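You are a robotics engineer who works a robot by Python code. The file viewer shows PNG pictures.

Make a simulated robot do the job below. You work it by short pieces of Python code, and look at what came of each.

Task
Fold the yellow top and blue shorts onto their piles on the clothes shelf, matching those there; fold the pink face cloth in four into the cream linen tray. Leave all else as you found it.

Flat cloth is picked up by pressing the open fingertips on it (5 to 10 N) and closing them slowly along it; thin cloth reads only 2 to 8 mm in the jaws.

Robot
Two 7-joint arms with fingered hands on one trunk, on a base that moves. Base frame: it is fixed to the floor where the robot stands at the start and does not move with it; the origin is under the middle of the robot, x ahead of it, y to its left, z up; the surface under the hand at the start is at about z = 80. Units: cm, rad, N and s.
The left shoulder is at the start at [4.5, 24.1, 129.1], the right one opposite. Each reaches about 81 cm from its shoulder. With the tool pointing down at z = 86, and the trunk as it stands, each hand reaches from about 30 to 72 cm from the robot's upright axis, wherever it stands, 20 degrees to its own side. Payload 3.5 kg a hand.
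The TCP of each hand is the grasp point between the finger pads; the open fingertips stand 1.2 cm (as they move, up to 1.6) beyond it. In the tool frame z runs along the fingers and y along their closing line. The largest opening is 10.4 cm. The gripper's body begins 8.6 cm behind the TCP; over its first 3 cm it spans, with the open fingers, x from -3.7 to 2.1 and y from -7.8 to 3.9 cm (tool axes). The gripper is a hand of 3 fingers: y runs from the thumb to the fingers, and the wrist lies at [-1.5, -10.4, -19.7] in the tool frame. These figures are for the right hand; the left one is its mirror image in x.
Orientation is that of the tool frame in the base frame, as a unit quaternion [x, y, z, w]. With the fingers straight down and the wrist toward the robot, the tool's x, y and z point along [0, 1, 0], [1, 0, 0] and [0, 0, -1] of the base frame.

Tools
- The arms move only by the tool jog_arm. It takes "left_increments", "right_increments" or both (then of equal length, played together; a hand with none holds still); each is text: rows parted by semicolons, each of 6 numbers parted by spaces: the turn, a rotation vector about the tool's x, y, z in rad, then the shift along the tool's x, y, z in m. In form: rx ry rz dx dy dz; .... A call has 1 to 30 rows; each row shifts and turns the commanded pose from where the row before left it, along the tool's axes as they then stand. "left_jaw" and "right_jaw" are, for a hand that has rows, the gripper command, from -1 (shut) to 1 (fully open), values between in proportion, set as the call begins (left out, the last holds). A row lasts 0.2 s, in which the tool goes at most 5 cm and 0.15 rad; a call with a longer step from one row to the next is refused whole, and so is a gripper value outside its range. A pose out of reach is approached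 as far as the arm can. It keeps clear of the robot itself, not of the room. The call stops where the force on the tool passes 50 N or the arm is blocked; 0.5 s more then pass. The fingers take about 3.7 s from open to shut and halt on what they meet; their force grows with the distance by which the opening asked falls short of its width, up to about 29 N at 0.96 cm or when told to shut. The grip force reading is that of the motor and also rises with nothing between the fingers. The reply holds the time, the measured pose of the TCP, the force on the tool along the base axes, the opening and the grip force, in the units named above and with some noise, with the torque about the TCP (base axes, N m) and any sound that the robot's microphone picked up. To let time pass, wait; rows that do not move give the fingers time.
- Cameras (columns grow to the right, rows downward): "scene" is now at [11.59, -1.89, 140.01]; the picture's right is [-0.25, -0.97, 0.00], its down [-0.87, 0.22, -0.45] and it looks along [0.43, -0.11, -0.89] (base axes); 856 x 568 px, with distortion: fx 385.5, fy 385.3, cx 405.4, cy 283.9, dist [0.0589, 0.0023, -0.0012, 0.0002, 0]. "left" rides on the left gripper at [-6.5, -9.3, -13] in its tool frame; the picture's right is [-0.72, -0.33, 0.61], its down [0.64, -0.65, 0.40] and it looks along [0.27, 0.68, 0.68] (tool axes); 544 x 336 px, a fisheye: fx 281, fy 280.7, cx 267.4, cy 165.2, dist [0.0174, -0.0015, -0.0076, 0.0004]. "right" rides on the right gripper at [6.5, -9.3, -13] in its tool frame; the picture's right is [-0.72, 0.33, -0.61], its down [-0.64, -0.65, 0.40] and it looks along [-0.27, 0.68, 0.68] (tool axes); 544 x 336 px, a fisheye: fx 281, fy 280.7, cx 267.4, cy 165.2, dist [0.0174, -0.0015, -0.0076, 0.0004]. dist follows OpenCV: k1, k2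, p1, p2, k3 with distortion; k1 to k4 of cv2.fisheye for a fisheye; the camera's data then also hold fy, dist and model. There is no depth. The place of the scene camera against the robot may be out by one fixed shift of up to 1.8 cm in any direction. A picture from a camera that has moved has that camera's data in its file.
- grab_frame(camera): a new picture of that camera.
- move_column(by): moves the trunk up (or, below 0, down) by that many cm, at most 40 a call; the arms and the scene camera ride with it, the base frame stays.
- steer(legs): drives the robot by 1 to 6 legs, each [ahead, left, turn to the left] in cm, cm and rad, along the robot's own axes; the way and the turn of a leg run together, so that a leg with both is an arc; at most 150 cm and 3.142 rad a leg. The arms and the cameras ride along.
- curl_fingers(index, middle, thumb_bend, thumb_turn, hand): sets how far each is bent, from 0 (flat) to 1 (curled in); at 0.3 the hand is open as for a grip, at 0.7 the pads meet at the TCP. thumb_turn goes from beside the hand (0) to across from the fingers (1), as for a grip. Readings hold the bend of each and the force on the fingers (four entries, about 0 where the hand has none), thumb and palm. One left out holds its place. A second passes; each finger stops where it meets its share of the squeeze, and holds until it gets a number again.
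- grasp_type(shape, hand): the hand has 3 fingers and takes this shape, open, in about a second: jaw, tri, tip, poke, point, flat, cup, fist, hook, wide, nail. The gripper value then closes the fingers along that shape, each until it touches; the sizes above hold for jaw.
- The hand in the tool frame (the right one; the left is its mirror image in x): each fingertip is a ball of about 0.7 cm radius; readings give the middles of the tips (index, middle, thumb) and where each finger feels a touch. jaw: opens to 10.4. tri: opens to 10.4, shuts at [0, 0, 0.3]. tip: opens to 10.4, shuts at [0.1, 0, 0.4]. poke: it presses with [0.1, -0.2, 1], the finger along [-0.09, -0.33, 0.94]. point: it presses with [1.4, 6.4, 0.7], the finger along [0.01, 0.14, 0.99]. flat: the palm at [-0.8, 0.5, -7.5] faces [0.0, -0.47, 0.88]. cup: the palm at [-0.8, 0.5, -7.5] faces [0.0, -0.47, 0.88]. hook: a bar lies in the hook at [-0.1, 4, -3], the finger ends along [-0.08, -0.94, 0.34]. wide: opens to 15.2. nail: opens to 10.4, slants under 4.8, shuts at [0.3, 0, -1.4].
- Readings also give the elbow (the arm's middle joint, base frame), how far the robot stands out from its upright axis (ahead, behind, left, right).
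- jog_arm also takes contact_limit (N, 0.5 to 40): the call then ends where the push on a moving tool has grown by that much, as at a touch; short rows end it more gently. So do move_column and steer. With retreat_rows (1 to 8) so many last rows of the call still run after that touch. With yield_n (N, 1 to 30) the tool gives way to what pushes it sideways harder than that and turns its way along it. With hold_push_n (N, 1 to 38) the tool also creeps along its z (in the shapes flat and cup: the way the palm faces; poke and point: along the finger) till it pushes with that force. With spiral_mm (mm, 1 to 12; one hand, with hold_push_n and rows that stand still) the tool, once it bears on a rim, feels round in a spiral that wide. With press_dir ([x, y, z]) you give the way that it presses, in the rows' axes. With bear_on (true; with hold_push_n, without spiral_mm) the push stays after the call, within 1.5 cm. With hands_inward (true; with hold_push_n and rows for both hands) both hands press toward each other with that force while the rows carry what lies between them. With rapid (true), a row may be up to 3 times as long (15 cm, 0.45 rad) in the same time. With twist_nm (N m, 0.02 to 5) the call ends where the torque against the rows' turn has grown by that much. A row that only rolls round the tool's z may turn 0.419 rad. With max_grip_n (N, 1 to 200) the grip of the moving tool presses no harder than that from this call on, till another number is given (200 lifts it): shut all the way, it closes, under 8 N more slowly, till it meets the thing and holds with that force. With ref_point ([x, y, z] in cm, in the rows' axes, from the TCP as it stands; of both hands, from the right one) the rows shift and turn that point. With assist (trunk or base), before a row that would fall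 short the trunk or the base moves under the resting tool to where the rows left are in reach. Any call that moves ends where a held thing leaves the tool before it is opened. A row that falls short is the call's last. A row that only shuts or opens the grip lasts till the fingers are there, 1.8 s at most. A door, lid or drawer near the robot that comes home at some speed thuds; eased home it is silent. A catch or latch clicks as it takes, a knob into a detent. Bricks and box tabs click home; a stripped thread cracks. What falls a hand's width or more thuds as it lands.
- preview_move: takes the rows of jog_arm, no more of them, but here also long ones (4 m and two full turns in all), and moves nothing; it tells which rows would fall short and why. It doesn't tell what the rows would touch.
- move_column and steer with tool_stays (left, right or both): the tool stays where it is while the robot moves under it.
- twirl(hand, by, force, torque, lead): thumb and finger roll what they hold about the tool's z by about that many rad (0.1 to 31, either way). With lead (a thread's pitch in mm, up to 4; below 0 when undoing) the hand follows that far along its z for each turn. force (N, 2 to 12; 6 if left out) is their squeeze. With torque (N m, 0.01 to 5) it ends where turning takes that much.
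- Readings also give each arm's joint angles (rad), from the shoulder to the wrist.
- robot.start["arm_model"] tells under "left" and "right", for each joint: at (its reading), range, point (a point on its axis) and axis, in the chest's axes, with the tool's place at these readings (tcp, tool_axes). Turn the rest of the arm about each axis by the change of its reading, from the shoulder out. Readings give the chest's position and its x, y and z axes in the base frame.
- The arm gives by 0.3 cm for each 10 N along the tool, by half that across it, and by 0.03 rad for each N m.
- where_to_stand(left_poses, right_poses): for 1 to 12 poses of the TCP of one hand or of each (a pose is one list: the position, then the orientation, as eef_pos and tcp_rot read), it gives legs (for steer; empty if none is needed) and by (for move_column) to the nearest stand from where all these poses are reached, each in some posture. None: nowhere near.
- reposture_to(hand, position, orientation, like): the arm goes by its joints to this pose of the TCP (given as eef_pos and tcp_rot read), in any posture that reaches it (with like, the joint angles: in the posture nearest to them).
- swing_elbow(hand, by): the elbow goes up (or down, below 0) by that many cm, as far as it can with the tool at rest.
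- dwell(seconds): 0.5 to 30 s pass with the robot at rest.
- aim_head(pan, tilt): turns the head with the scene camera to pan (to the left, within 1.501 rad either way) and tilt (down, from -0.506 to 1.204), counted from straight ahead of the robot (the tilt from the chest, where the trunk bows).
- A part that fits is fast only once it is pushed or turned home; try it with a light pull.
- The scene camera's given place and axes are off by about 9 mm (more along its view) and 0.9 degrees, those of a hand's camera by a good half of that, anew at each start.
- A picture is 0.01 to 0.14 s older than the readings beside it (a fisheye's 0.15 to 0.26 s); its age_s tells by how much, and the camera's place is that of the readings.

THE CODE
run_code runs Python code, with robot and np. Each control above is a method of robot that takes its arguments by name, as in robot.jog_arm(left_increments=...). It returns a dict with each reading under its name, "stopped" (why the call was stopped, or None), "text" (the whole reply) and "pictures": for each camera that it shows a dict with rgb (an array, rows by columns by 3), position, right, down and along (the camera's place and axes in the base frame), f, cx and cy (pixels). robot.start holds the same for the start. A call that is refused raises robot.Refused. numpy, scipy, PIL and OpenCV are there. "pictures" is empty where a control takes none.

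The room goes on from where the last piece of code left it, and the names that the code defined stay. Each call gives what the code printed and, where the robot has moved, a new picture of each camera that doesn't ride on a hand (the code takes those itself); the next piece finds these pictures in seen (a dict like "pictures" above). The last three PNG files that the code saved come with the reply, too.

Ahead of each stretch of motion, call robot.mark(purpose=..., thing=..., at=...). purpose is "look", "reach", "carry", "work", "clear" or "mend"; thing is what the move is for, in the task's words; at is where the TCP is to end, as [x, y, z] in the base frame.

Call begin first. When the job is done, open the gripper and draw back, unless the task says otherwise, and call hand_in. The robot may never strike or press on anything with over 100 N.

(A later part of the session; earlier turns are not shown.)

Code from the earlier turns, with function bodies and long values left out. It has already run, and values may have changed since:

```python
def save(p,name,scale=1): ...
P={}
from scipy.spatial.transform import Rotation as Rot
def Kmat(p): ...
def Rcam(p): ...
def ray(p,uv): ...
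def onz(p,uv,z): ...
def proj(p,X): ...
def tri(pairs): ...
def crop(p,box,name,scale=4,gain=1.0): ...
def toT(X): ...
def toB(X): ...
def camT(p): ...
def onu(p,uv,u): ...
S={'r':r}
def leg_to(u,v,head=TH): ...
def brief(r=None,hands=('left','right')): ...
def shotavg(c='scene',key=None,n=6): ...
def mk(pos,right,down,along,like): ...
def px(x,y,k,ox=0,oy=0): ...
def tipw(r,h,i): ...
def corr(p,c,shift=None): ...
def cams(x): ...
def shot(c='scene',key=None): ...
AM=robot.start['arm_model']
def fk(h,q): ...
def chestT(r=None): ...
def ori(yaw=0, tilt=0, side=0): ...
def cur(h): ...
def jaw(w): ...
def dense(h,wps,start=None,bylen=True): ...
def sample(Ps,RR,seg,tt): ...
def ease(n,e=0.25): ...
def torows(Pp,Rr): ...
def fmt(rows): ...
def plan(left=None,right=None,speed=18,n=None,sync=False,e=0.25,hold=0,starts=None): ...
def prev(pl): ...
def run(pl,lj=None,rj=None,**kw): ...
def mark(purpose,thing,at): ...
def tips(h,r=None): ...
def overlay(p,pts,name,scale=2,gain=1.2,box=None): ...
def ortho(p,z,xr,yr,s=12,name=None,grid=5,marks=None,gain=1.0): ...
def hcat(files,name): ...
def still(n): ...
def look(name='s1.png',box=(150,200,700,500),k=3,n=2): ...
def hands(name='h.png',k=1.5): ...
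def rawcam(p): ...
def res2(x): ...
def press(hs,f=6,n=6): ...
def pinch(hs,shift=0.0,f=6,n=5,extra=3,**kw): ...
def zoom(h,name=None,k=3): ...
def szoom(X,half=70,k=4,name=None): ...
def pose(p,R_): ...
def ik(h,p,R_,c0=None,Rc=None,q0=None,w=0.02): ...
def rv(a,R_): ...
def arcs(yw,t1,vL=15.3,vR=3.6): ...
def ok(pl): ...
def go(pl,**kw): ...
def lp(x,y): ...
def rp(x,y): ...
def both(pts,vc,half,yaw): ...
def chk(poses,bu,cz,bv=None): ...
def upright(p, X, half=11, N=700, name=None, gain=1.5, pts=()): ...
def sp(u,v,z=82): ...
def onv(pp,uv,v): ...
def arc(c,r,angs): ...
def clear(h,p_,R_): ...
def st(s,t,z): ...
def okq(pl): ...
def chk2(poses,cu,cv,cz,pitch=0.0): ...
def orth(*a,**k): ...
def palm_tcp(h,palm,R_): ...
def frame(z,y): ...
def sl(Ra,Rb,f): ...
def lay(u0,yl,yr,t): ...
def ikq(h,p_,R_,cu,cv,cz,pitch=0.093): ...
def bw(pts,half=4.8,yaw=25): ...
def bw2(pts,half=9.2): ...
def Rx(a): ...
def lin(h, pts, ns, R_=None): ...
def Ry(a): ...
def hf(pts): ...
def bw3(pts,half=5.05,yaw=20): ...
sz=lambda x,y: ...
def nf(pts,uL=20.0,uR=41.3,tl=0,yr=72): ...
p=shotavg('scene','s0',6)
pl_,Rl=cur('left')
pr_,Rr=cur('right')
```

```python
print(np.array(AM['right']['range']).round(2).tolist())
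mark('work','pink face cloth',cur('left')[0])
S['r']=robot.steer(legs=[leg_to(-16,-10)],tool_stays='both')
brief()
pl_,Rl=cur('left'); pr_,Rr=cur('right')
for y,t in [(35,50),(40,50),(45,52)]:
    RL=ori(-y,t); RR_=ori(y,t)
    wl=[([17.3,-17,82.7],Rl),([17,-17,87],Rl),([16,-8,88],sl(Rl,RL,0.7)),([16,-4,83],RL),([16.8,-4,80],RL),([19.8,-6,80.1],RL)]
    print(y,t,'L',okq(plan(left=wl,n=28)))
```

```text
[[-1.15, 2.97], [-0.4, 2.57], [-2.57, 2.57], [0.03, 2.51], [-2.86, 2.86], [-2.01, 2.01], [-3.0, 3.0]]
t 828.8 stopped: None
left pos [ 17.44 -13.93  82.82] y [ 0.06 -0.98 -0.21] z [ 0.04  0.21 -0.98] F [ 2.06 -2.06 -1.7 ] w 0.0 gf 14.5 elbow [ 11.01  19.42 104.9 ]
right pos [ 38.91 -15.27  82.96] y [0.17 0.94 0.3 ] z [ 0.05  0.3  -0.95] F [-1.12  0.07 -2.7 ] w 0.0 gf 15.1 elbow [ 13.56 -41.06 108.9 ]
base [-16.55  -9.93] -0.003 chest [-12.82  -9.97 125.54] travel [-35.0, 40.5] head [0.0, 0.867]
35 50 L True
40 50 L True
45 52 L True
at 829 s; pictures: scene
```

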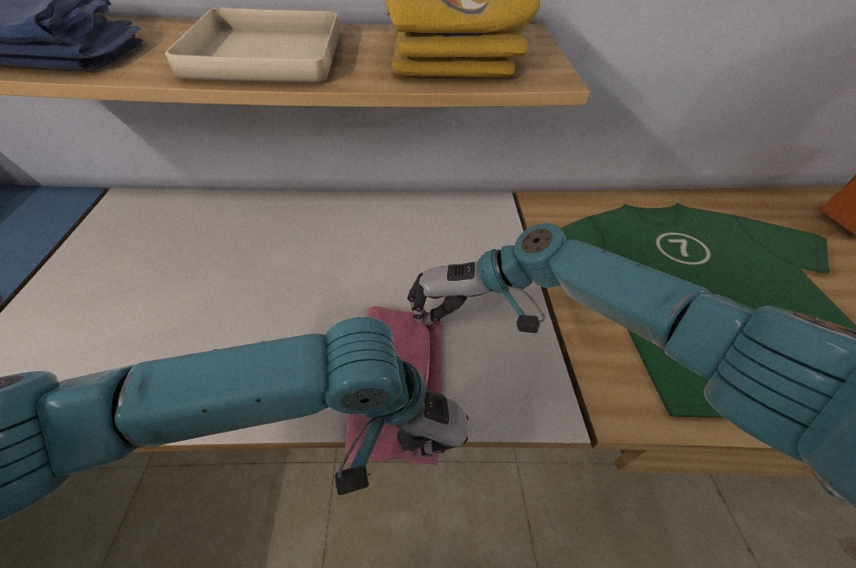

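```python
brief()
p=shotavg('scene','s0',4)
ortho(p,81,(8,50),(-32,10),s=20,name='o.png',gain=1.5)
```

```text
t 828.8 stopped: None
left pos [ 17.44 -13.93  82.82] y [ 0.06 -0.98 -0.21] z [ 0.04  0.21 -0.98] F [ 2.06 -2.06 -1.7 ] w 0.0 gf 14.5 elbow [ 11.01  19.42 104.9 ]
right pos [ 38.91 -15.27  82.96] y [0.17 0.94 0.3 ] z [ 0.05  0.3  -0.95] F [-1.12  0.07 -2.7 ] w 0.0 gf 15.1 elbow [ 13.56 -41.06 108.9 ]
base [-16.55  -9.93] -0.003 chest [-12.82  -9.97 125.54] travel [-35.0, 40.5] head [0.0, 0.867]
at 829 s; pictures: o.png
```

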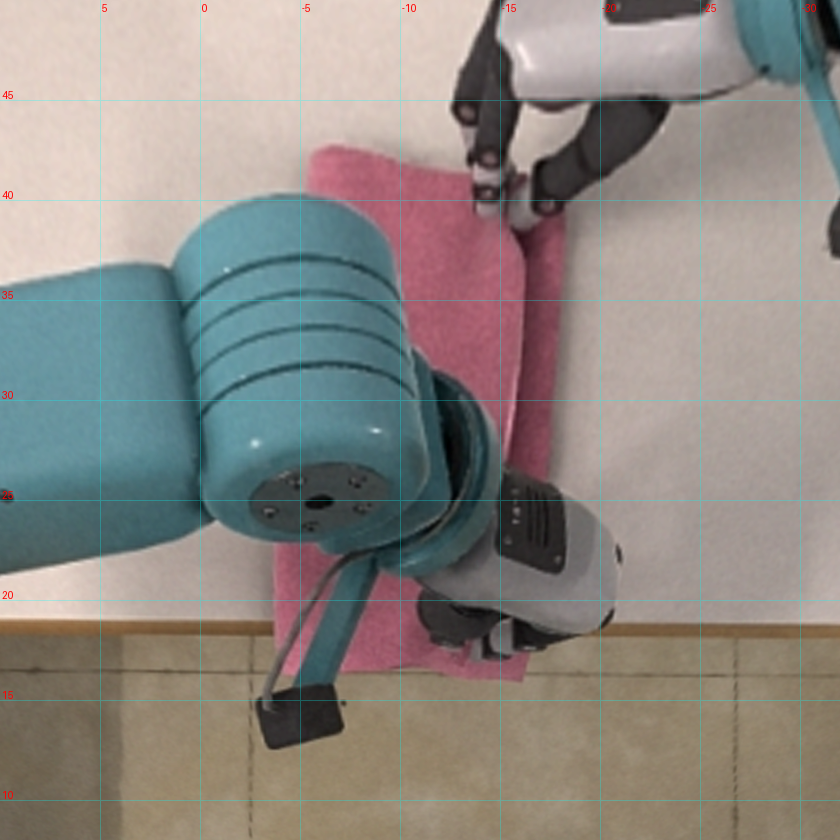

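```python
pl_,Rl=cur('left')
mark('clear','pink face cloth',[17.3,-17.2,86.5])
rows=lin('left',[[17.45,-14.4,82.6],[17.5,-17.3,82.4]],[3,5])
go({'left':rows},lj=jaw(2.8))
brief(hands=('left',))
RL=ori(-42,50)
mark('reach','pink face cloth',[15.5,-3,84])
wl=[([17.2,-18,85],Rl),([16.5,-15,88.5],sl(Rl,RL,0.2)),([15.8,-6,88.5],sl(Rl,RL,0.75)),([15.5,-2.5,85],RL)]
go(plan(left=wl,speed=16),lj=jaw(7.6))
brief()
p=shotavg('scene','s1',4)
ortho(p,81,(8,50),(-32,10),s=20,name='o.png',gain=1.5)
hands('h.png')
```

```text
t 830.6 stopped: None
left pos [ 17.49 -17.3   82.36] y [ 0.06 -0.98 -0.21] z [ 0.04  0.21 -0.98] F [ 2.17 -1.8  -1.4 ] w 3.0 gf 0.1 elbow [ 11.24  16.04 104.6 ]
base [-16.56  -9.93] -0.003 chest [-12.83  -9.97 125.54] travel [-35.0, 40.5] head [0.0, 0.867]
t 834.5 stopped: None
left pos [15.52 -2.46 84.94] y [ 0.47 -0.43  0.77] z [ 0.57 -0.51 -0.64] F [-0.86  0.5   1.  ] w 7.45 gf 0.0 elbow [-21.14  27.65 100.3 ]
right pos [ 38.9  -15.27  82.94] y [0.17 0.94 0.31] z [ 0.05  0.3  -0.95] F [-1.04 -0.11 -1.9 ] w 0.0 gf 14.4 elbow [ 13.56 -41.06 108.9 ]
base [-16.56  -9.93] -0.003 chest [-12.82  -9.95 125.54] travel [-35.0, 40.5] head [0.0, 0.867]
at 835 s; pictures: scene, o.png, h.png
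```

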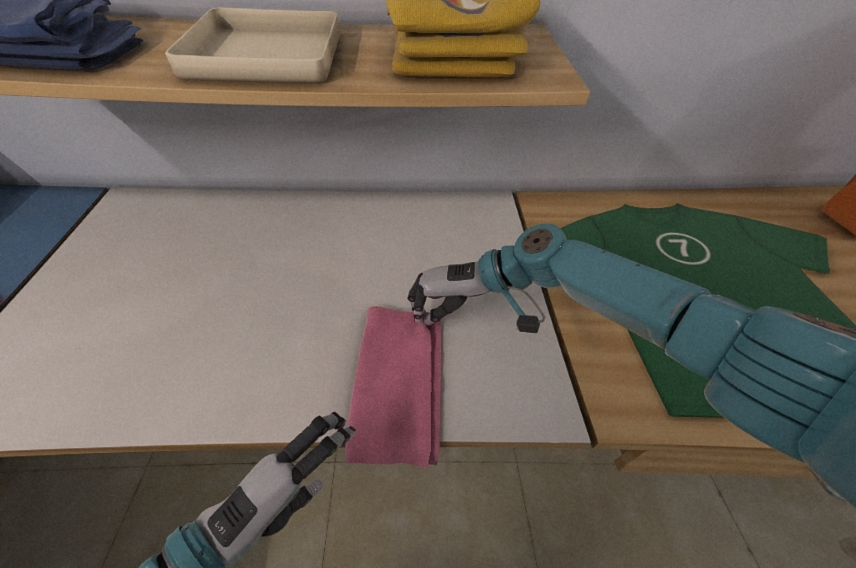

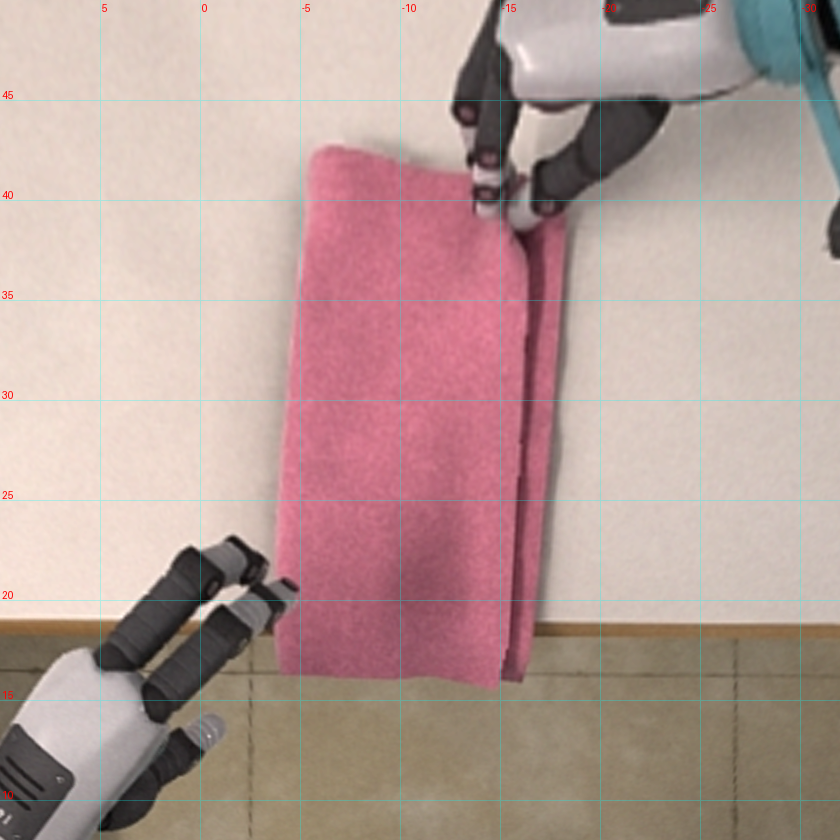

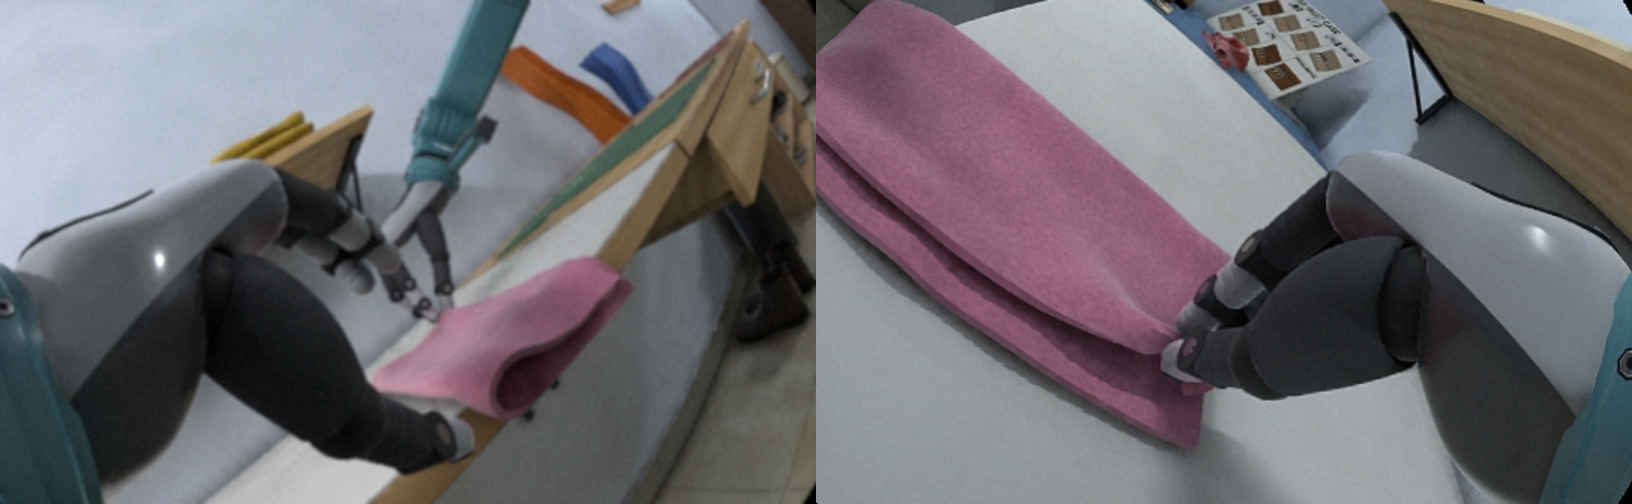

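```python
L=shotavg('left','L',4)
im,back=upright(L,np.array([16.3,-10,81]),half=11,N=900,gain=1.5,name='u.png',pts=[[16.3,-4,81],[16,-16,80.3],[19.3,-4,80.1],[19.3,-16,80.1]])
overlay(P['s1'],[], 's.png',6,1.6,box=(320,400,470,490))
```

```text
at 835 s; pictures: u.png, s.png
```

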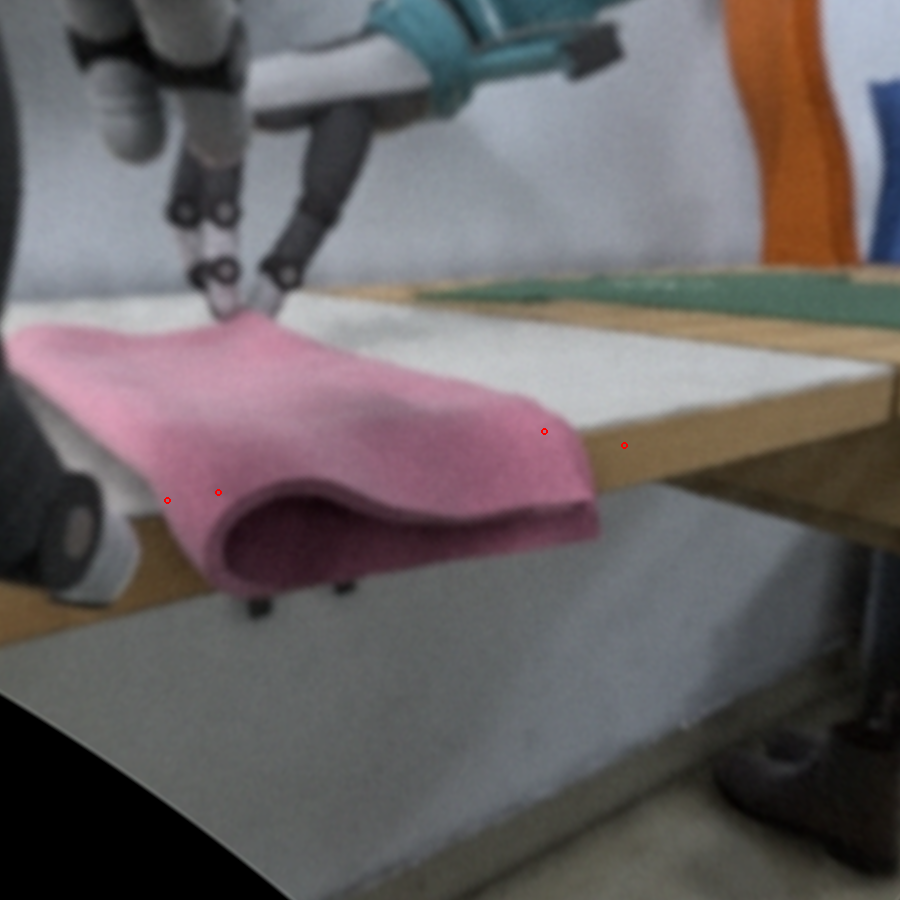

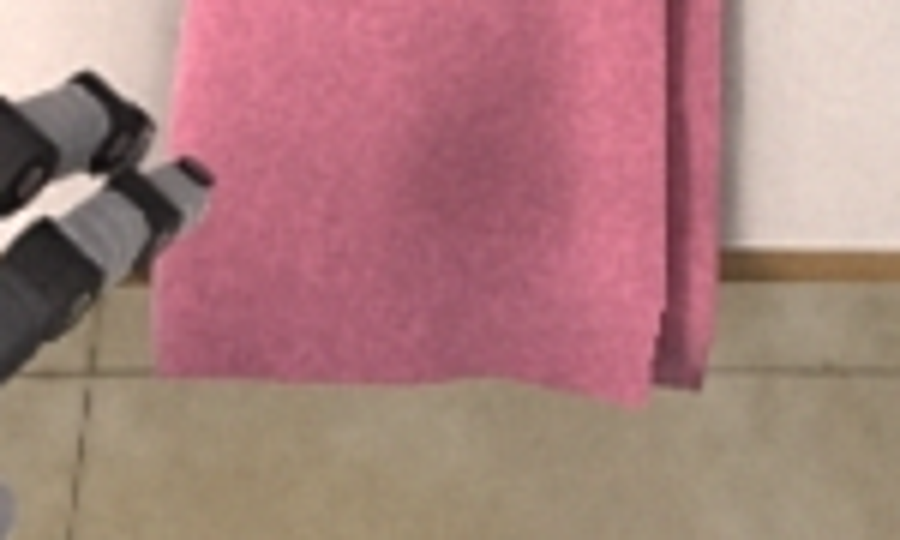

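```python
def sp(x,y): return (320+x/6-.5,400+y/6-.5)
s1=P['s1']
print('lower right',tri([(L,back(600,538)),(s1,sp(702,390))]))
print('top right',tri([(L,back(594,500)),(s1,sp(648,408))]))
print('crease left',tri([(L,back(204,555)),(s1,sp(158,377))]))
print(tips('left'))
```

```text
lower right (array([ 17.09, -16.4 ,  77.13]), [0.05, 0.05])
top right (array([ 16.17, -15.02,  78.82]), [0.0, 0.0])
crease left (array([16.74, -3.81, 79.55]), [0.03, 0.03])
[[17.47 -5.12 88.22]
 [18.58 -3.7  88.11]
 [13.49 -0.65 81.21]]
at 835 s; pictures: none, as the robot has not moved
```

```python
c0,Rc=chestT()
def cam(h,p_,R_): return np.array(p_)+R_@np.array([-6.5 if h=='left' else 6.5,-9.3,-13])
for (y,t,s_) in [(42,50,0),(20,52,20),(10,52,28)]:
    RL=ori(-y,t,-s_); RR_=ori(y,t,s_)
    print((y,t,s_),'y',RL[:,1],'z',RL[:,2],'x',RL[:,0],'cam',cam('left',[0,0,0],RL))
    print('  pinch',ikq('left',[19.7,-6,80.4],RL,*c0))
    for a,u,z in [(54,39,84),(35,44,84)]:
        R1=Ry(a)@RL
        print('  end',a,R1[:,1],R1[:,2],ikq('left',[u,-7,z],R1,*c0),ikq('left',[u,-7,z],R1,c0[0]+7,c0[1],c0[2]))
```

```text
(42, 50, 0) y [ 0.48 -0.43  0.77] z [ 0.57 -0.51 -0.64] x [0.67 0.74 0.  ] cam [-16.19   5.83   1.23]
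  pinch (array([-0.13,  0.45, -0.69,  1.67,  0.15,  0.31,  0.05]), 0.0, array([-15.,  26.,  98.]))
  end 54 [ 0.9  -0.43  0.06] [-0.19 -0.51 -0.84] (array([ 0.67,  0.17, -0.52,  1.13,  1.05, -0.92, -0.11]), 0.0, array([  8.,  18., 102.])) (array([ 0.51,  0.36, -0.67,  1.51,  0.99, -0.85,  0.16]), 0.0, array([ 10.,  23., 100.]))
  end 35 [ 0.83 -0.43  0.35] [ 0.1  -0.51 -0.85] (array([ 0.67,  0.11, -0.45,  0.99,  1.18, -0.66, -0.56]), 0.0, array([  8.,  16., 101.])) (array([ 0.55,  0.38, -0.78,  1.4 ,  1.05, -0.49, -0.08]), 0.0, array([ 11.,  23., 101.]))
(20, 52, 20) y [ 0.58 -0.21  0.79] z [ 0.58 -0.57 -0.58] x [ 0.57  0.79 -0.21] cam [-16.64   4.29   1.56]
  pinch (array([-0.18,  0.37, -0.64,  1.59,  0.24,  0.43,  0.12]), 0.0, array([-16.,  24.,  97.]))
  end 54 [ 0.98 -0.21 -0.  ] [-0.13 -0.57 -0.81] (array([ 0.61,  0.21, -0.57,  1.26,  0.86, -0.84,  0.3 ]), 0.0, array([  6.,  19., 101.])) (array([ 0.42,  0.34, -0.63,  1.6 ,  0.74, -0.85,  0.52]), 0.0, array([ 8., 23., 99.]))
  end 35 [ 0.93 -0.21  0.31] [ 0.14 -0.57 -0.81] (array([ 0.64,  0.2 , -0.63,  1.1 ,  1.03, -0.46, -0.05]), 0.0, array([  7.,  18., 101.])) (array([ 0.46,  0.35, -0.71,  1.47,  0.7 , -0.46,  0.37]), 0.0, array([ 9., 23., 99.]))
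(10, 52, 28) y [ 0.61 -0.11  0.79] z [ 0.6  -0.58 -0.54] x [ 0.52  0.81 -0.29] cam [-16.85   3.34   1.62]
  pinch (array([-0.21,  0.32, -0.61,  1.56,  0.27,  0.48,  0.13]), 0.0, array([-17.,  22.,  97.]))
  end 54 [ 0.99 -0.11 -0.03] [-0.08 -0.58 -0.81] (array([ 0.57,  0.2 , -0.56,  1.32,  0.72, -0.85,  0.48]), 0.0, array([  5.,  19., 100.])) (array([ 0.37,  0.29, -0.58,  1.65,  0.59, -0.89,  0.65]), 0.0, array([ 6., 21., 98.]))
  end 35 [ 0.95 -0.11  0.3 ] [ 0.18 -0.58 -0.79] (array([ 0.61,  0.21, -0.67,  1.16,  0.8 , -0.41,  0.28]), 0.0, array([  6.,  19., 101.])) (array([ 0.38,  0.28, -0.61,  1.51,  0.53, -0.5 ,  0.48]), 0.0, array([ 7., 21., 98.]))
at 835 s; pictures: none, as the robot has not moved
```

```python
RL=ori(-20,52,-20)
mark('reach','pink face cloth',[20.5,-6.2,80.4])
wl=[([16.0,-3.8,81.6],sl(cur('left')[1],RL,0.8)),([17.5,-5.2,80.4],RL),([20.5,-6.2,80.4],RL)]
go(plan(left=wl,speed=8),lj=jaw(8.2))
brief(hands=('left',)); print(tips('left'))
L=shotavg('left','L',3)
upright(L,np.array([18,-8,80]),half=10,N=800,gain=1.5,name='u.png')
p=shotavg('scene','s1',4)
ortho(p,81,(8,50),(-32,10),s=20,name='o.png',gain=1.5)
```

```text
t 836.7 stopped: None
left pos [20.47 -6.33 80.46] y [ 0.58 -0.21  0.79] z [ 0.58 -0.58 -0.58] F [-2.75  1.12  0.8 ] w 8.03 gf 0.0 elbow [-17.85  20.14  96.5 ]
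base [-16.56  -9.93] -0.003 chest [-12.82  -9.96 125.52] travel [-35.0, 40.5] head [0.0, 0.867]
[[23.06 -8.05 84.15]
 [24.15 -6.7  83.78]
 [17.83 -5.5  76.45]]
at 837 s; pictures: scene, u.png, o.png
```

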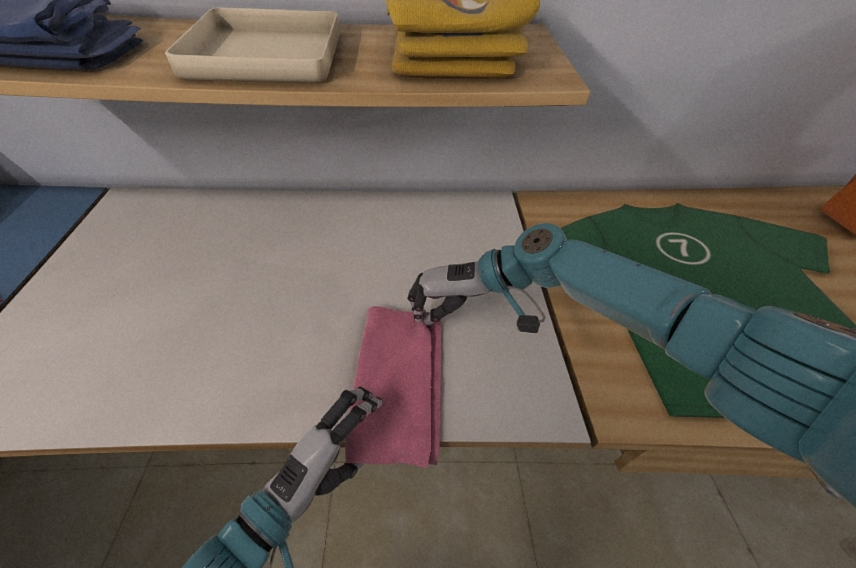

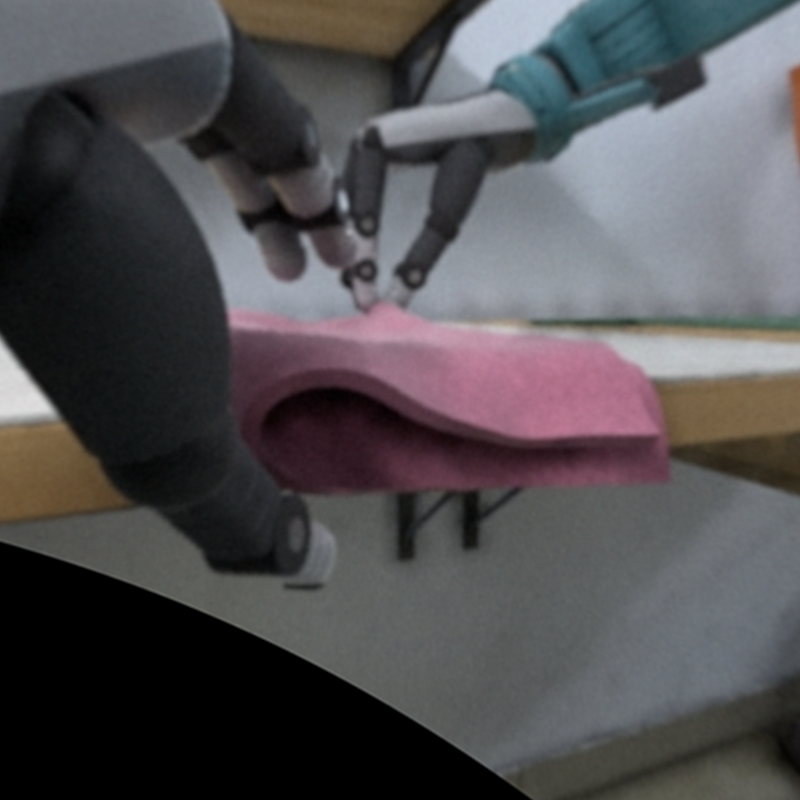

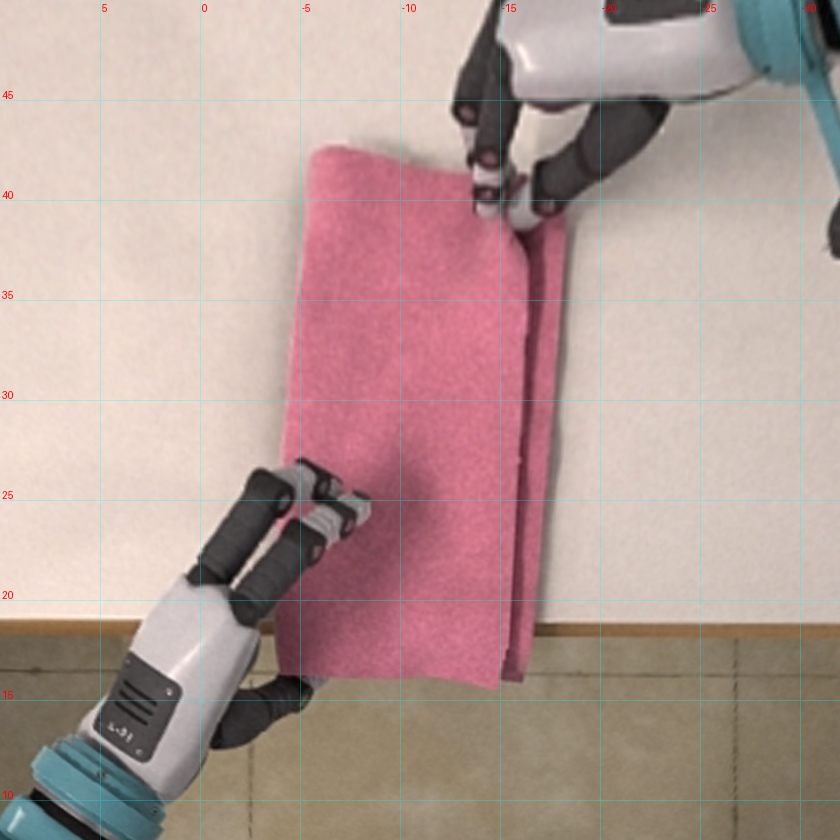

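```python
mark('reach','pink face cloth',[18.2,-5.9,82.0])
rows=np.vstack([lin('left',[[18.3,-5.9,82.0]],[14]),np.zeros((4,6))])
go({'left':rows},lj=-1,max_grip_n=20)
brief(); print(tips('left'))
L=shotavg('left','L',3)
upright(L,np.array([18,-8,81]),half=10,N=800,gain=1.5,name='u.png')
p=shotavg('scene','s1',4)
ortho(p,81,(8,50),(-32,10),s=20,name='o.png',gain=1.5)
```

```text
t 840.5 stopped: None
left pos [18.29 -5.9  81.96] y [ 0.58 -0.21  0.79] z [ 0.58 -0.58 -0.58] F [-2.12  1.17  0.7 ] w 0.0 gf 19.6 elbow [-20.08  21.04  97.4 ]
right pos [ 38.89 -15.27  82.94] y [0.17 0.94 0.31] z [ 0.05  0.3  -0.95] F [-1.34  0.09 -2.2 ] w 0.0 gf 15.4 elbow [ 13.56 -41.06 108.9 ]
base [-16.56  -9.93] -0.003 chest [-12.82  -9.96 125.52] travel [-35.0, 40.5] head [0.0, 0.867]
[[18.28 -6.72 82.05]
 [19.43 -5.07 81.56]
 [17.79 -5.89 80.74]]
at 841 s; pictures: scene, u.png, o.png
```

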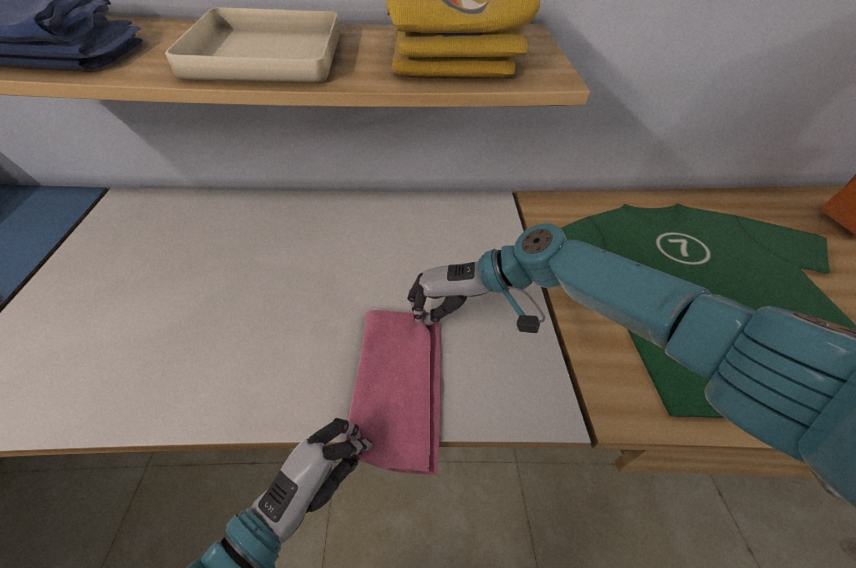

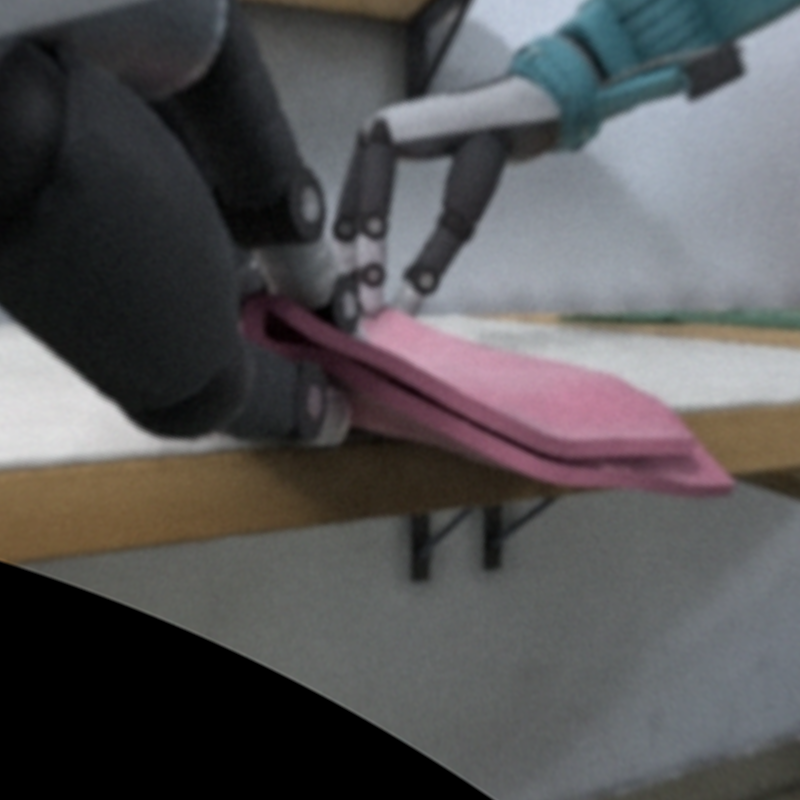

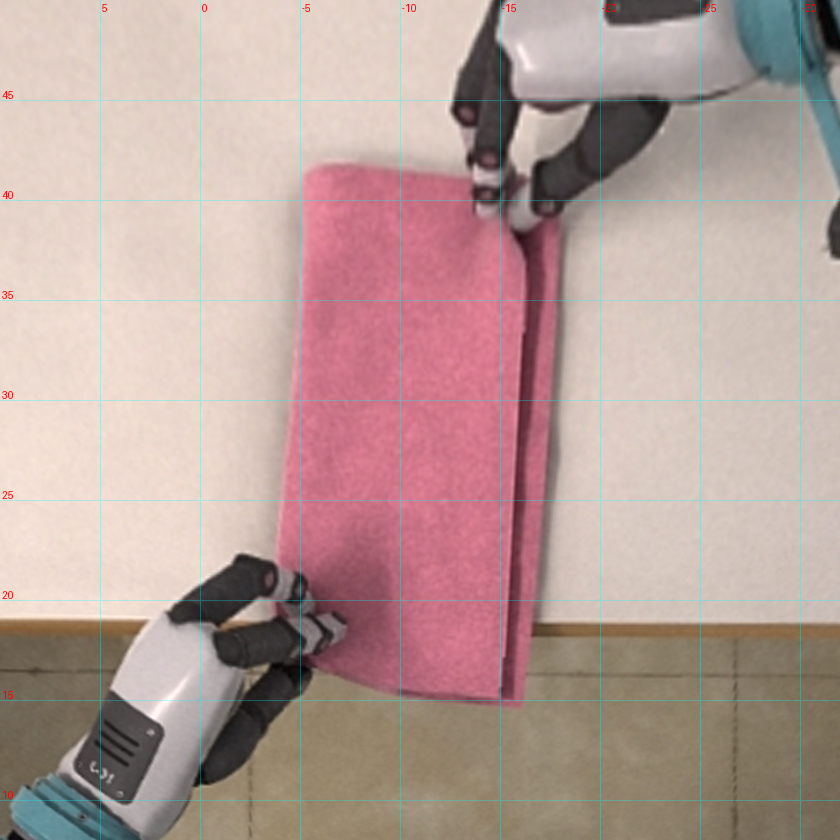

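```python
pr_,Rr=cur('right')
mark('clear','pink face cloth',[38.6,-19.5,82.5])
rows=lin('right',[[38.85,-16.0,82.65],[38.6,-19.6,82.5]],[3,5])
go({'right':rows},rj=jaw(2.8))
brief(hands=('right',))
RR_=ori(20,52,20)
mark('reach','pink face cloth',[15.3,-17.5,82.5])
wr=[([37.5,-21,86],Rr),([28,-22,90],sl(Rr,RR_,0.45)),([17.5,-20.5,88.5],sl(Rr,RR_,0.9)),([15.0,-18,83],RR_)]
go(plan(right=wr,speed=18),rj=jaw(8.0))
brief(); print(tips('right'))
R_=shotavg('right','R',3)
imR,backR=upright(R_,np.array([17,-12,80]),half=10,N=800,gain=1.5,name='u.png')
p=shotavg('scene','s1',4)
ortho(p,81,(8,50),(-32,10),s=20,name='o.png',gain=1.5)
```

```text
t 842.8 stopped: None
right pos [ 38.63 -19.62  82.52] y [0.17 0.94 0.31] z [ 0.05  0.3  -0.95] F [-1.02  0.11 -2.3 ] w 2.73 gf 0.0 elbow [ 12.7  -43.38 108.7 ]
base [-16.56  -9.93] -0.003 chest [-12.82  -9.95 125.52] travel [-35.0, 40.5] head [0.0, 0.867]
t 846.1 stopped: None
left pos [18.28 -5.91 81.96] y [ 0.58 -0.21  0.79] z [ 0.58 -0.57 -0.58] F [-2.32  0.1   0.3 ] w 0.0 gf 20.4 elbow [-20.08  21.04  97.4 ]
right pos [ 14.99 -17.95  82.99] y [0.58 0.21 0.79] z [ 0.58  0.57 -0.58] F [ 0.26 -0.11  1.  ] w 8.11 gf 0.1 elbow [-25.56 -38.16  99.2 ]
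base [-16.56  -9.93] -0.003 chest [-12.83  -9.97 125.57] travel [-35.0, 40.5] head [0.0, 0.867]
[[ 17.57 -16.24  86.62]
 [ 18.57 -17.52  86.26]
 [ 12.46 -18.73  79.06]]
at 846 s; pictures: scene, u.png, o.png
```

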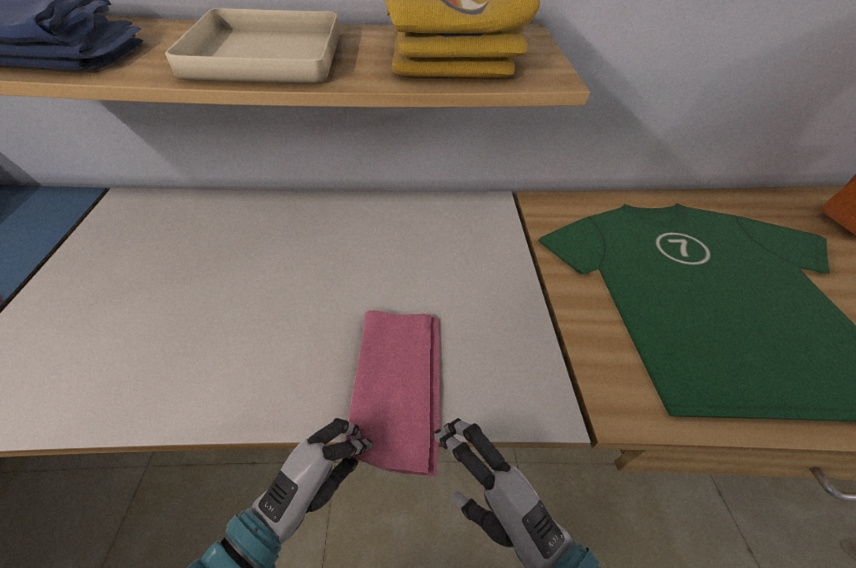

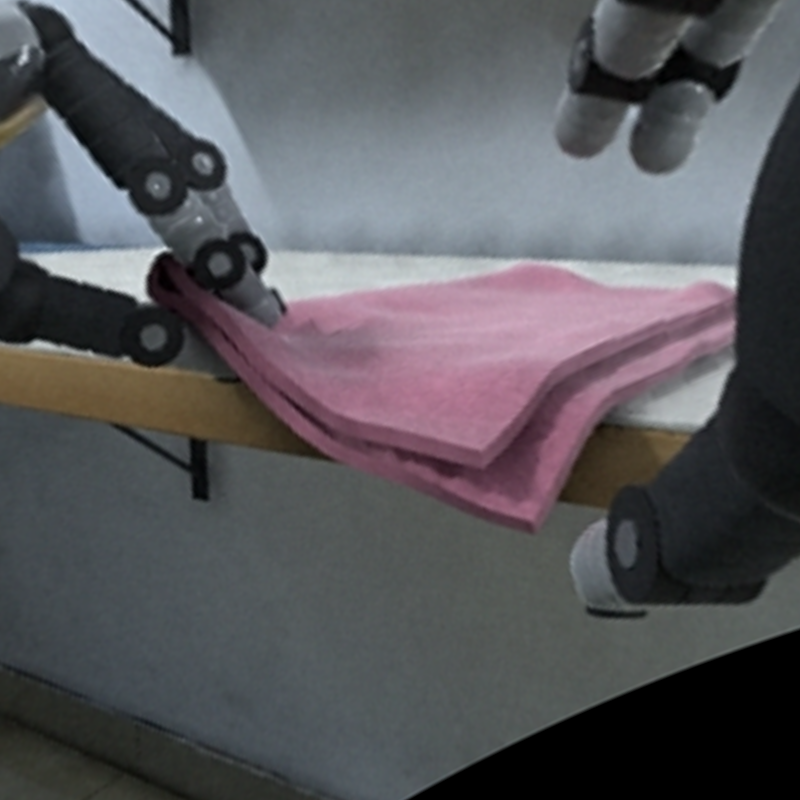

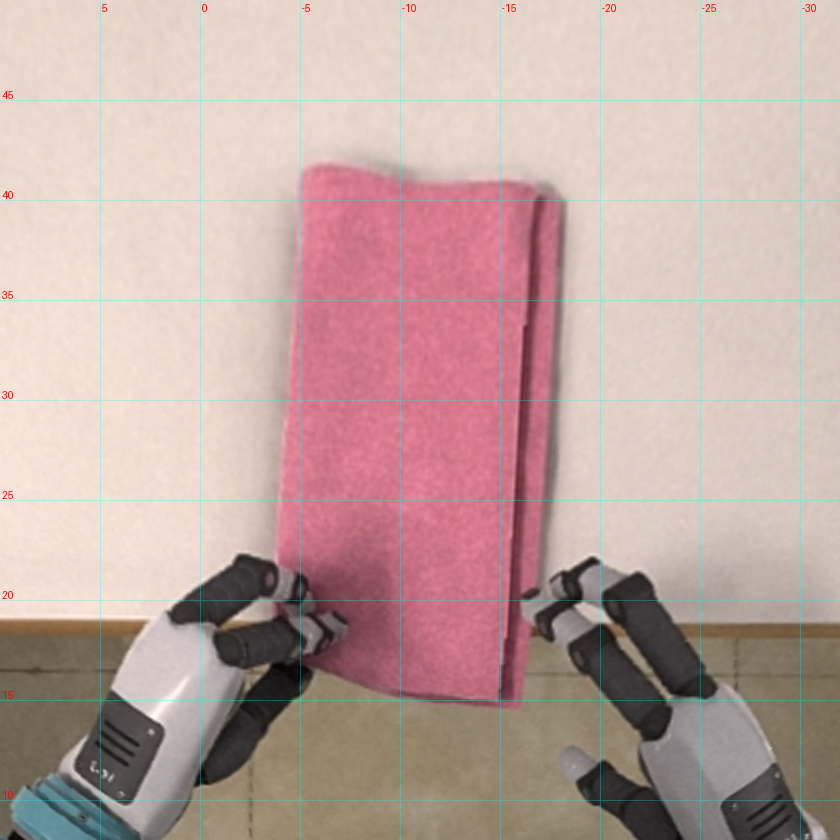

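```python
s1=P['s1']
def so(u,v,z=81,p=None): return tuple(proj(p or s1,np.array([u,v,z]))[0])
print('lower',tri([(R_,backR(535,530)),(s1,so(14.6,-15.9))]))
print('top',tri([(R_,backR(484,462)),(s1,so(15.0,-14.9))]))
print('far-left',tri([(R_,backR(530,265)),(s1,so(41.8,-6.3))]))
```

```text
lower (array([ 15.46, -16.16,  77.86]), [0.02, 0.02])
top (array([ 15.48, -14.98,  79.23]), [0.03, 0.03])
far-left (array([41.18, -6.4 , 81.82]), [0.03, 0.03])
at 846 s; pictures: none, as the robot has not moved
```

```python
mark('reach','pink face cloth',[17.3,-13.6,82.0])
wr=[([15.4,-16.6,80.7],RR_),([17.0,-15,80.1],RR_),([19.7,-13.3,80.2],RR_)]
go(plan(right=wr,speed=8))
print(tips('right')); brief(hands=('right',))
R_=shotavg('right','R',2)
a1,_=upright(R_,np.array([17,-12,80]),half=9,N=700,gain=1.5)
rows=np.vstack([lin('right',[[17.4,-13.6,82.0]],[14]),np.zeros((4,6))])
go({'right':rows},rj=-1,max_grip_n=20)
brief(); print(tips('right'))
R_=shotavg('right','R',3)
a2,_=upright(R_,np.array([17,-11,81]),half=9,N=700,gain=1.5)
hcat([a1,a2],'u.png')
p=shotavg('scene','s1',4)
ortho(p,81,(8,50),(-32,10),s=20,name='o.png',gain=1.5)
```

```text
[[ 22.31 -11.56  83.7 ]
 [ 23.3  -12.84  83.33]
 [ 17.15 -14.07  76.18]]
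t 848.1 stopped: None
right pos [ 19.7  -13.27  80.09] y [0.58 0.21 0.79] z [ 0.58  0.57 -0.58] F [-0.84 -0.57  0.5 ] w 8.11 gf 0.2 elbow [-20.47 -34.28  96.7 ]
base [-16.56  -9.93] -0.003 chest [-12.84  -9.95 125.56] travel [-35.0, 40.5] head [0.0, 0.867]
t 851.8 stopped: None
left pos [18.28 -5.9  81.96] y [ 0.58 -0.21  0.79] z [ 0.58 -0.57 -0.58] F [-2.82  0.76  0.6 ] w 0.0 gf 20.1 elbow [-20.08  21.04  97.4 ]
right pos [ 17.38 -13.54  82.14] y [0.58 0.21 0.79] z [ 0.58  0.57 -0.58] F [ 0.67 -0.04  0.5 ] w 0.0 gf 19.6 elbow [-23.14 -35.41  97.7 ]
base [-16.56  -9.93] -0.003 chest [-12.84  -9.95 125.57] travel [-35.0, 40.5] head [0.0, 0.867]
[[ 17.45 -12.71  82.23]
 [ 18.51 -14.3   81.66]
 [ 16.94 -13.53  80.99]]
at 852 s; pictures: scene, u.png, o.png
```

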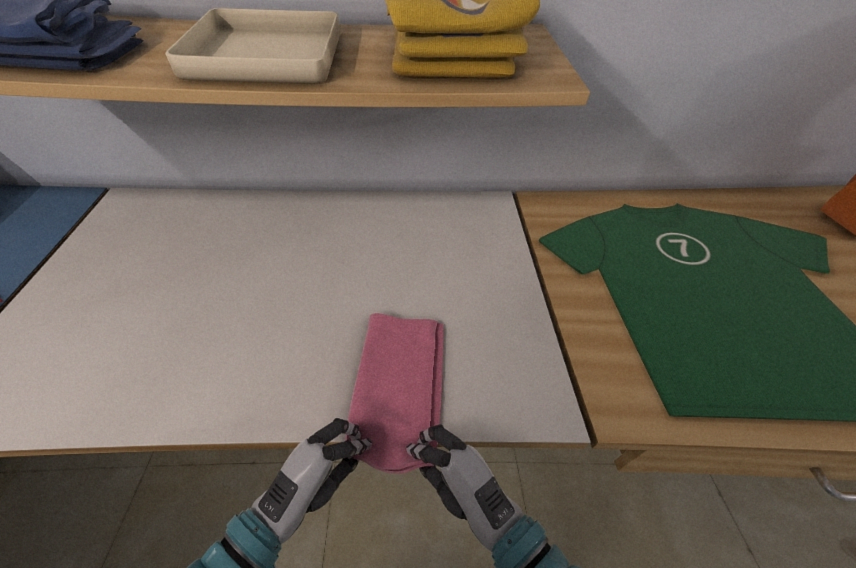

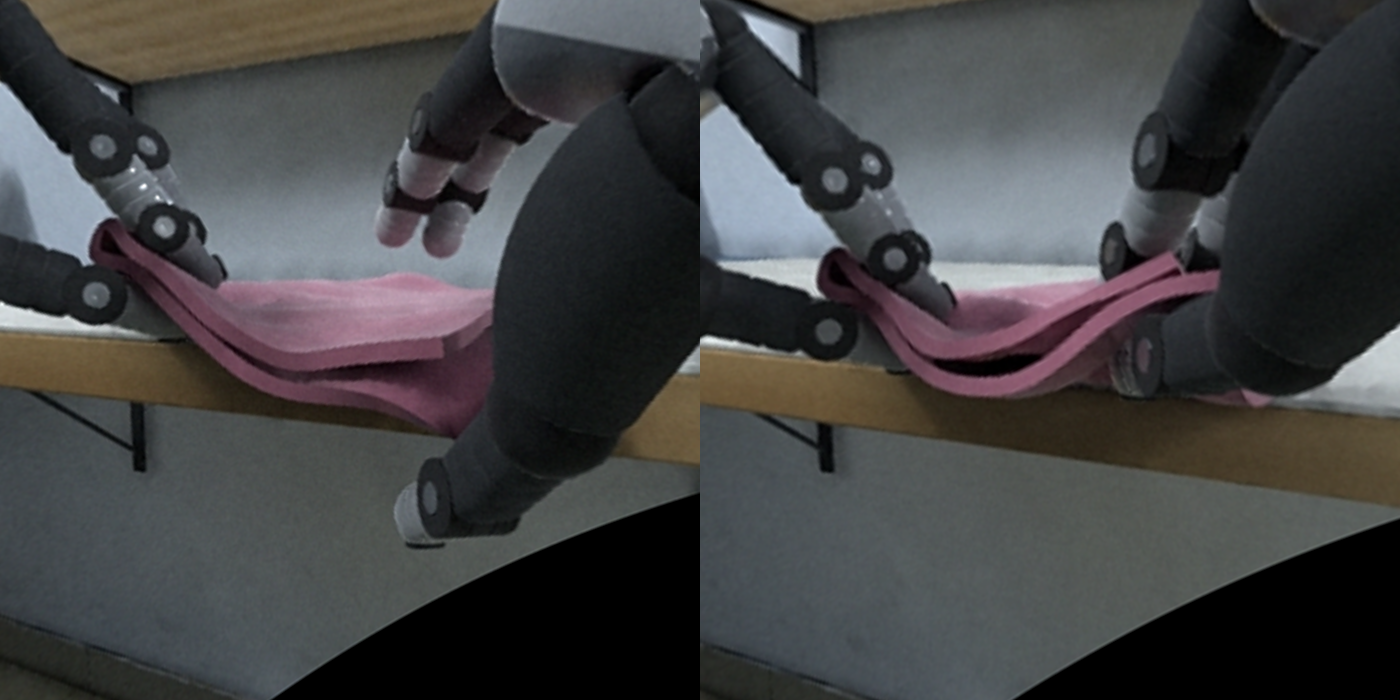

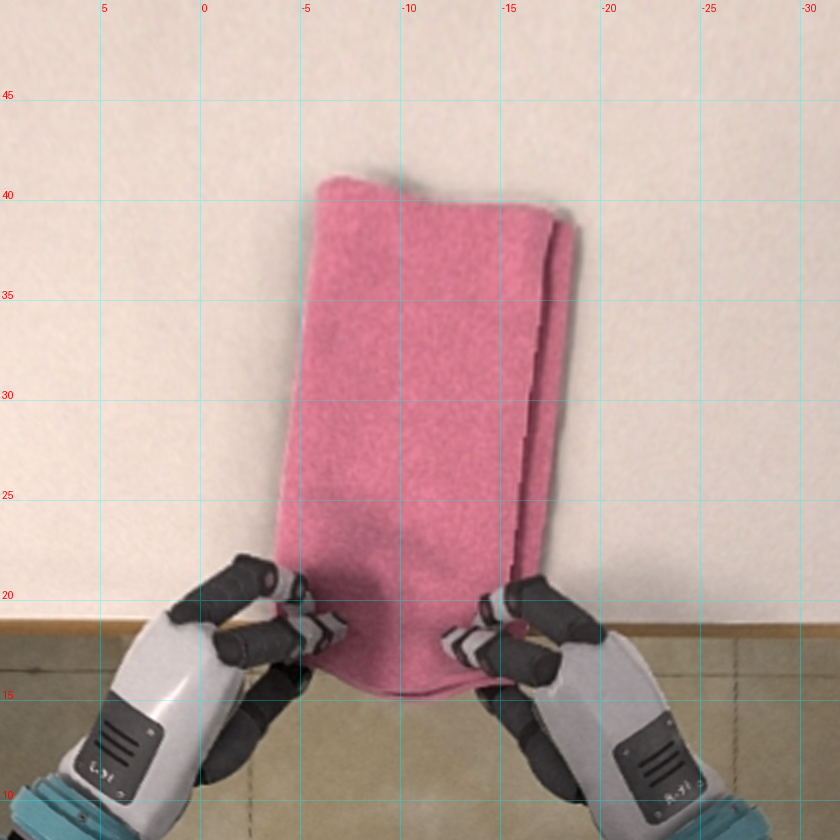

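```python
pL,RL0=cur('left'); pR,RR0=cur('right')
def Rz(a): return Rot.from_euler('z',a,degrees=True).as_matrix()
phi=-5.5
d=Rz(phi)@np.array([1,0,0.]); lat=Rz(phi)@np.array([0,1,0.])
def arc(pts):
    wl=[];wr=[]
    for s,z,a,w in pts:
        Q=Rot.from_rotvec(lat*np.radians(a)).as_matrix()
        ql=pL+d*s+lat*w*0.3; qr=pR+d*s-lat*w*0.7; ql[2]=z; qr[2]=z
        wl.append((ql,Q@RL0)); wr.append((qr,Q@RR0))
    return wl,wr
A1=[(1.0,85.5,10,0.4),(4.2,89.3,28,0.7),(9.5,91.2,48,0.7),(13,90.4,60,0.7)]
A2=[(16.5,87.8,68,0.7),(18.5,84.8,72,0.7)]
A3=[(23.5,85,50,0.7)]
wl,wr=arc(A1+A2+A3)
print(okq(plan(left=wl,right=wr,sync=True,n=28)))
for (q,Q),(q2,Q2) in zip(wl,wr): print(q,q2,cam('left',q,Q)-cam('right',q2,Q2))
```

```text
True
[19.29 -5.87 85.5 ] [ 18.35 -13.91  85.5 ] [ 0.94 16.6   0.15]
[22.48 -6.09 89.3 ] [ 21.52 -14.43  89.3 ] [ 1.06 16.89  0.39]
[27.76 -6.6  91.2 ] [ 26.79 -14.94  91.2 ] [ 1.24 16.87  0.62]
[31.24 -6.93 90.4 ] [ 30.28 -15.27  90.4 ] [ 1.38 16.86  0.72]
[34.72 -7.27 87.8 ] [ 33.76 -15.61  87.8 ] [ 1.48 16.85  0.77]
[36.71 -7.46 84.8 ] [ 35.75 -15.8   84.8 ] [ 1.53 16.84  0.79]
[41.69 -7.94 85.  ] [ 40.73 -16.28  85.  ] [ 1.26 16.87  0.64]
at 852 s; pictures: scene
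```

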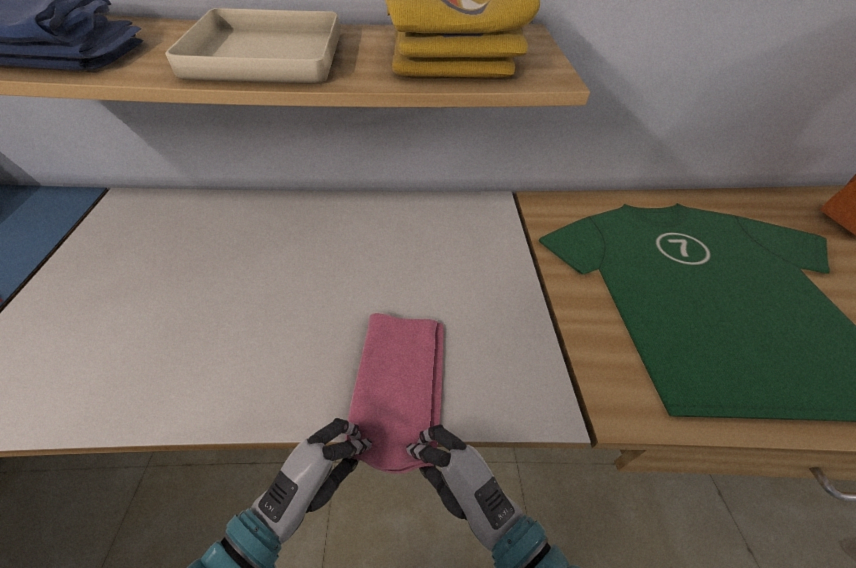

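```python
mark('work','pink face cloth',(wl[5][0]+wr[5][0])/2)
wl1,wr1=arc(A1)
go(plan(left=wl1,right=wr1,sync=True,speed=10))
brief()
p=shotavg('scene','s1',4)
ortho(p,81,(15,55),(-32,10),s=20,name='o.png',gain=1.5)
L=shotavg('left','L',2);R_=shotavg('right','R',2)
a1,bL=upright(L,np.array([32,-11,85]),half=11,N=700,gain=1.5);a2,bR=upright(R_,np.array([32,-11,85]),half=11,N=700,gain=1.5)
hcat([a1,a2],'u.png')
```

```text
t 856.3 stopped: None
left pos [31.17 -7.01 90.46] y [ 0.96 -0.25 -0.13] z [-0.24 -0.5  -0.83] F [-4.37 -0.44 -1.2 ] w 0.0 gf 20.3 elbow [  5.29  24.71 102.1 ]
right pos [ 30.22 -15.21  90.42] y [ 0.98  0.17 -0.09] z [-0.18  0.65 -0.74] F [-0.85  1.49  0.3 ] w 0.0 gf 20.0 elbow [ 15.33 -49.11 124.5 ]
base [-16.56  -9.93] -0.003 chest [-12.88  -9.95 125.63] travel [-35.0, 40.5] head [0.0, 0.867]
at 857 s; pictures: scene, o.png, u.png
```

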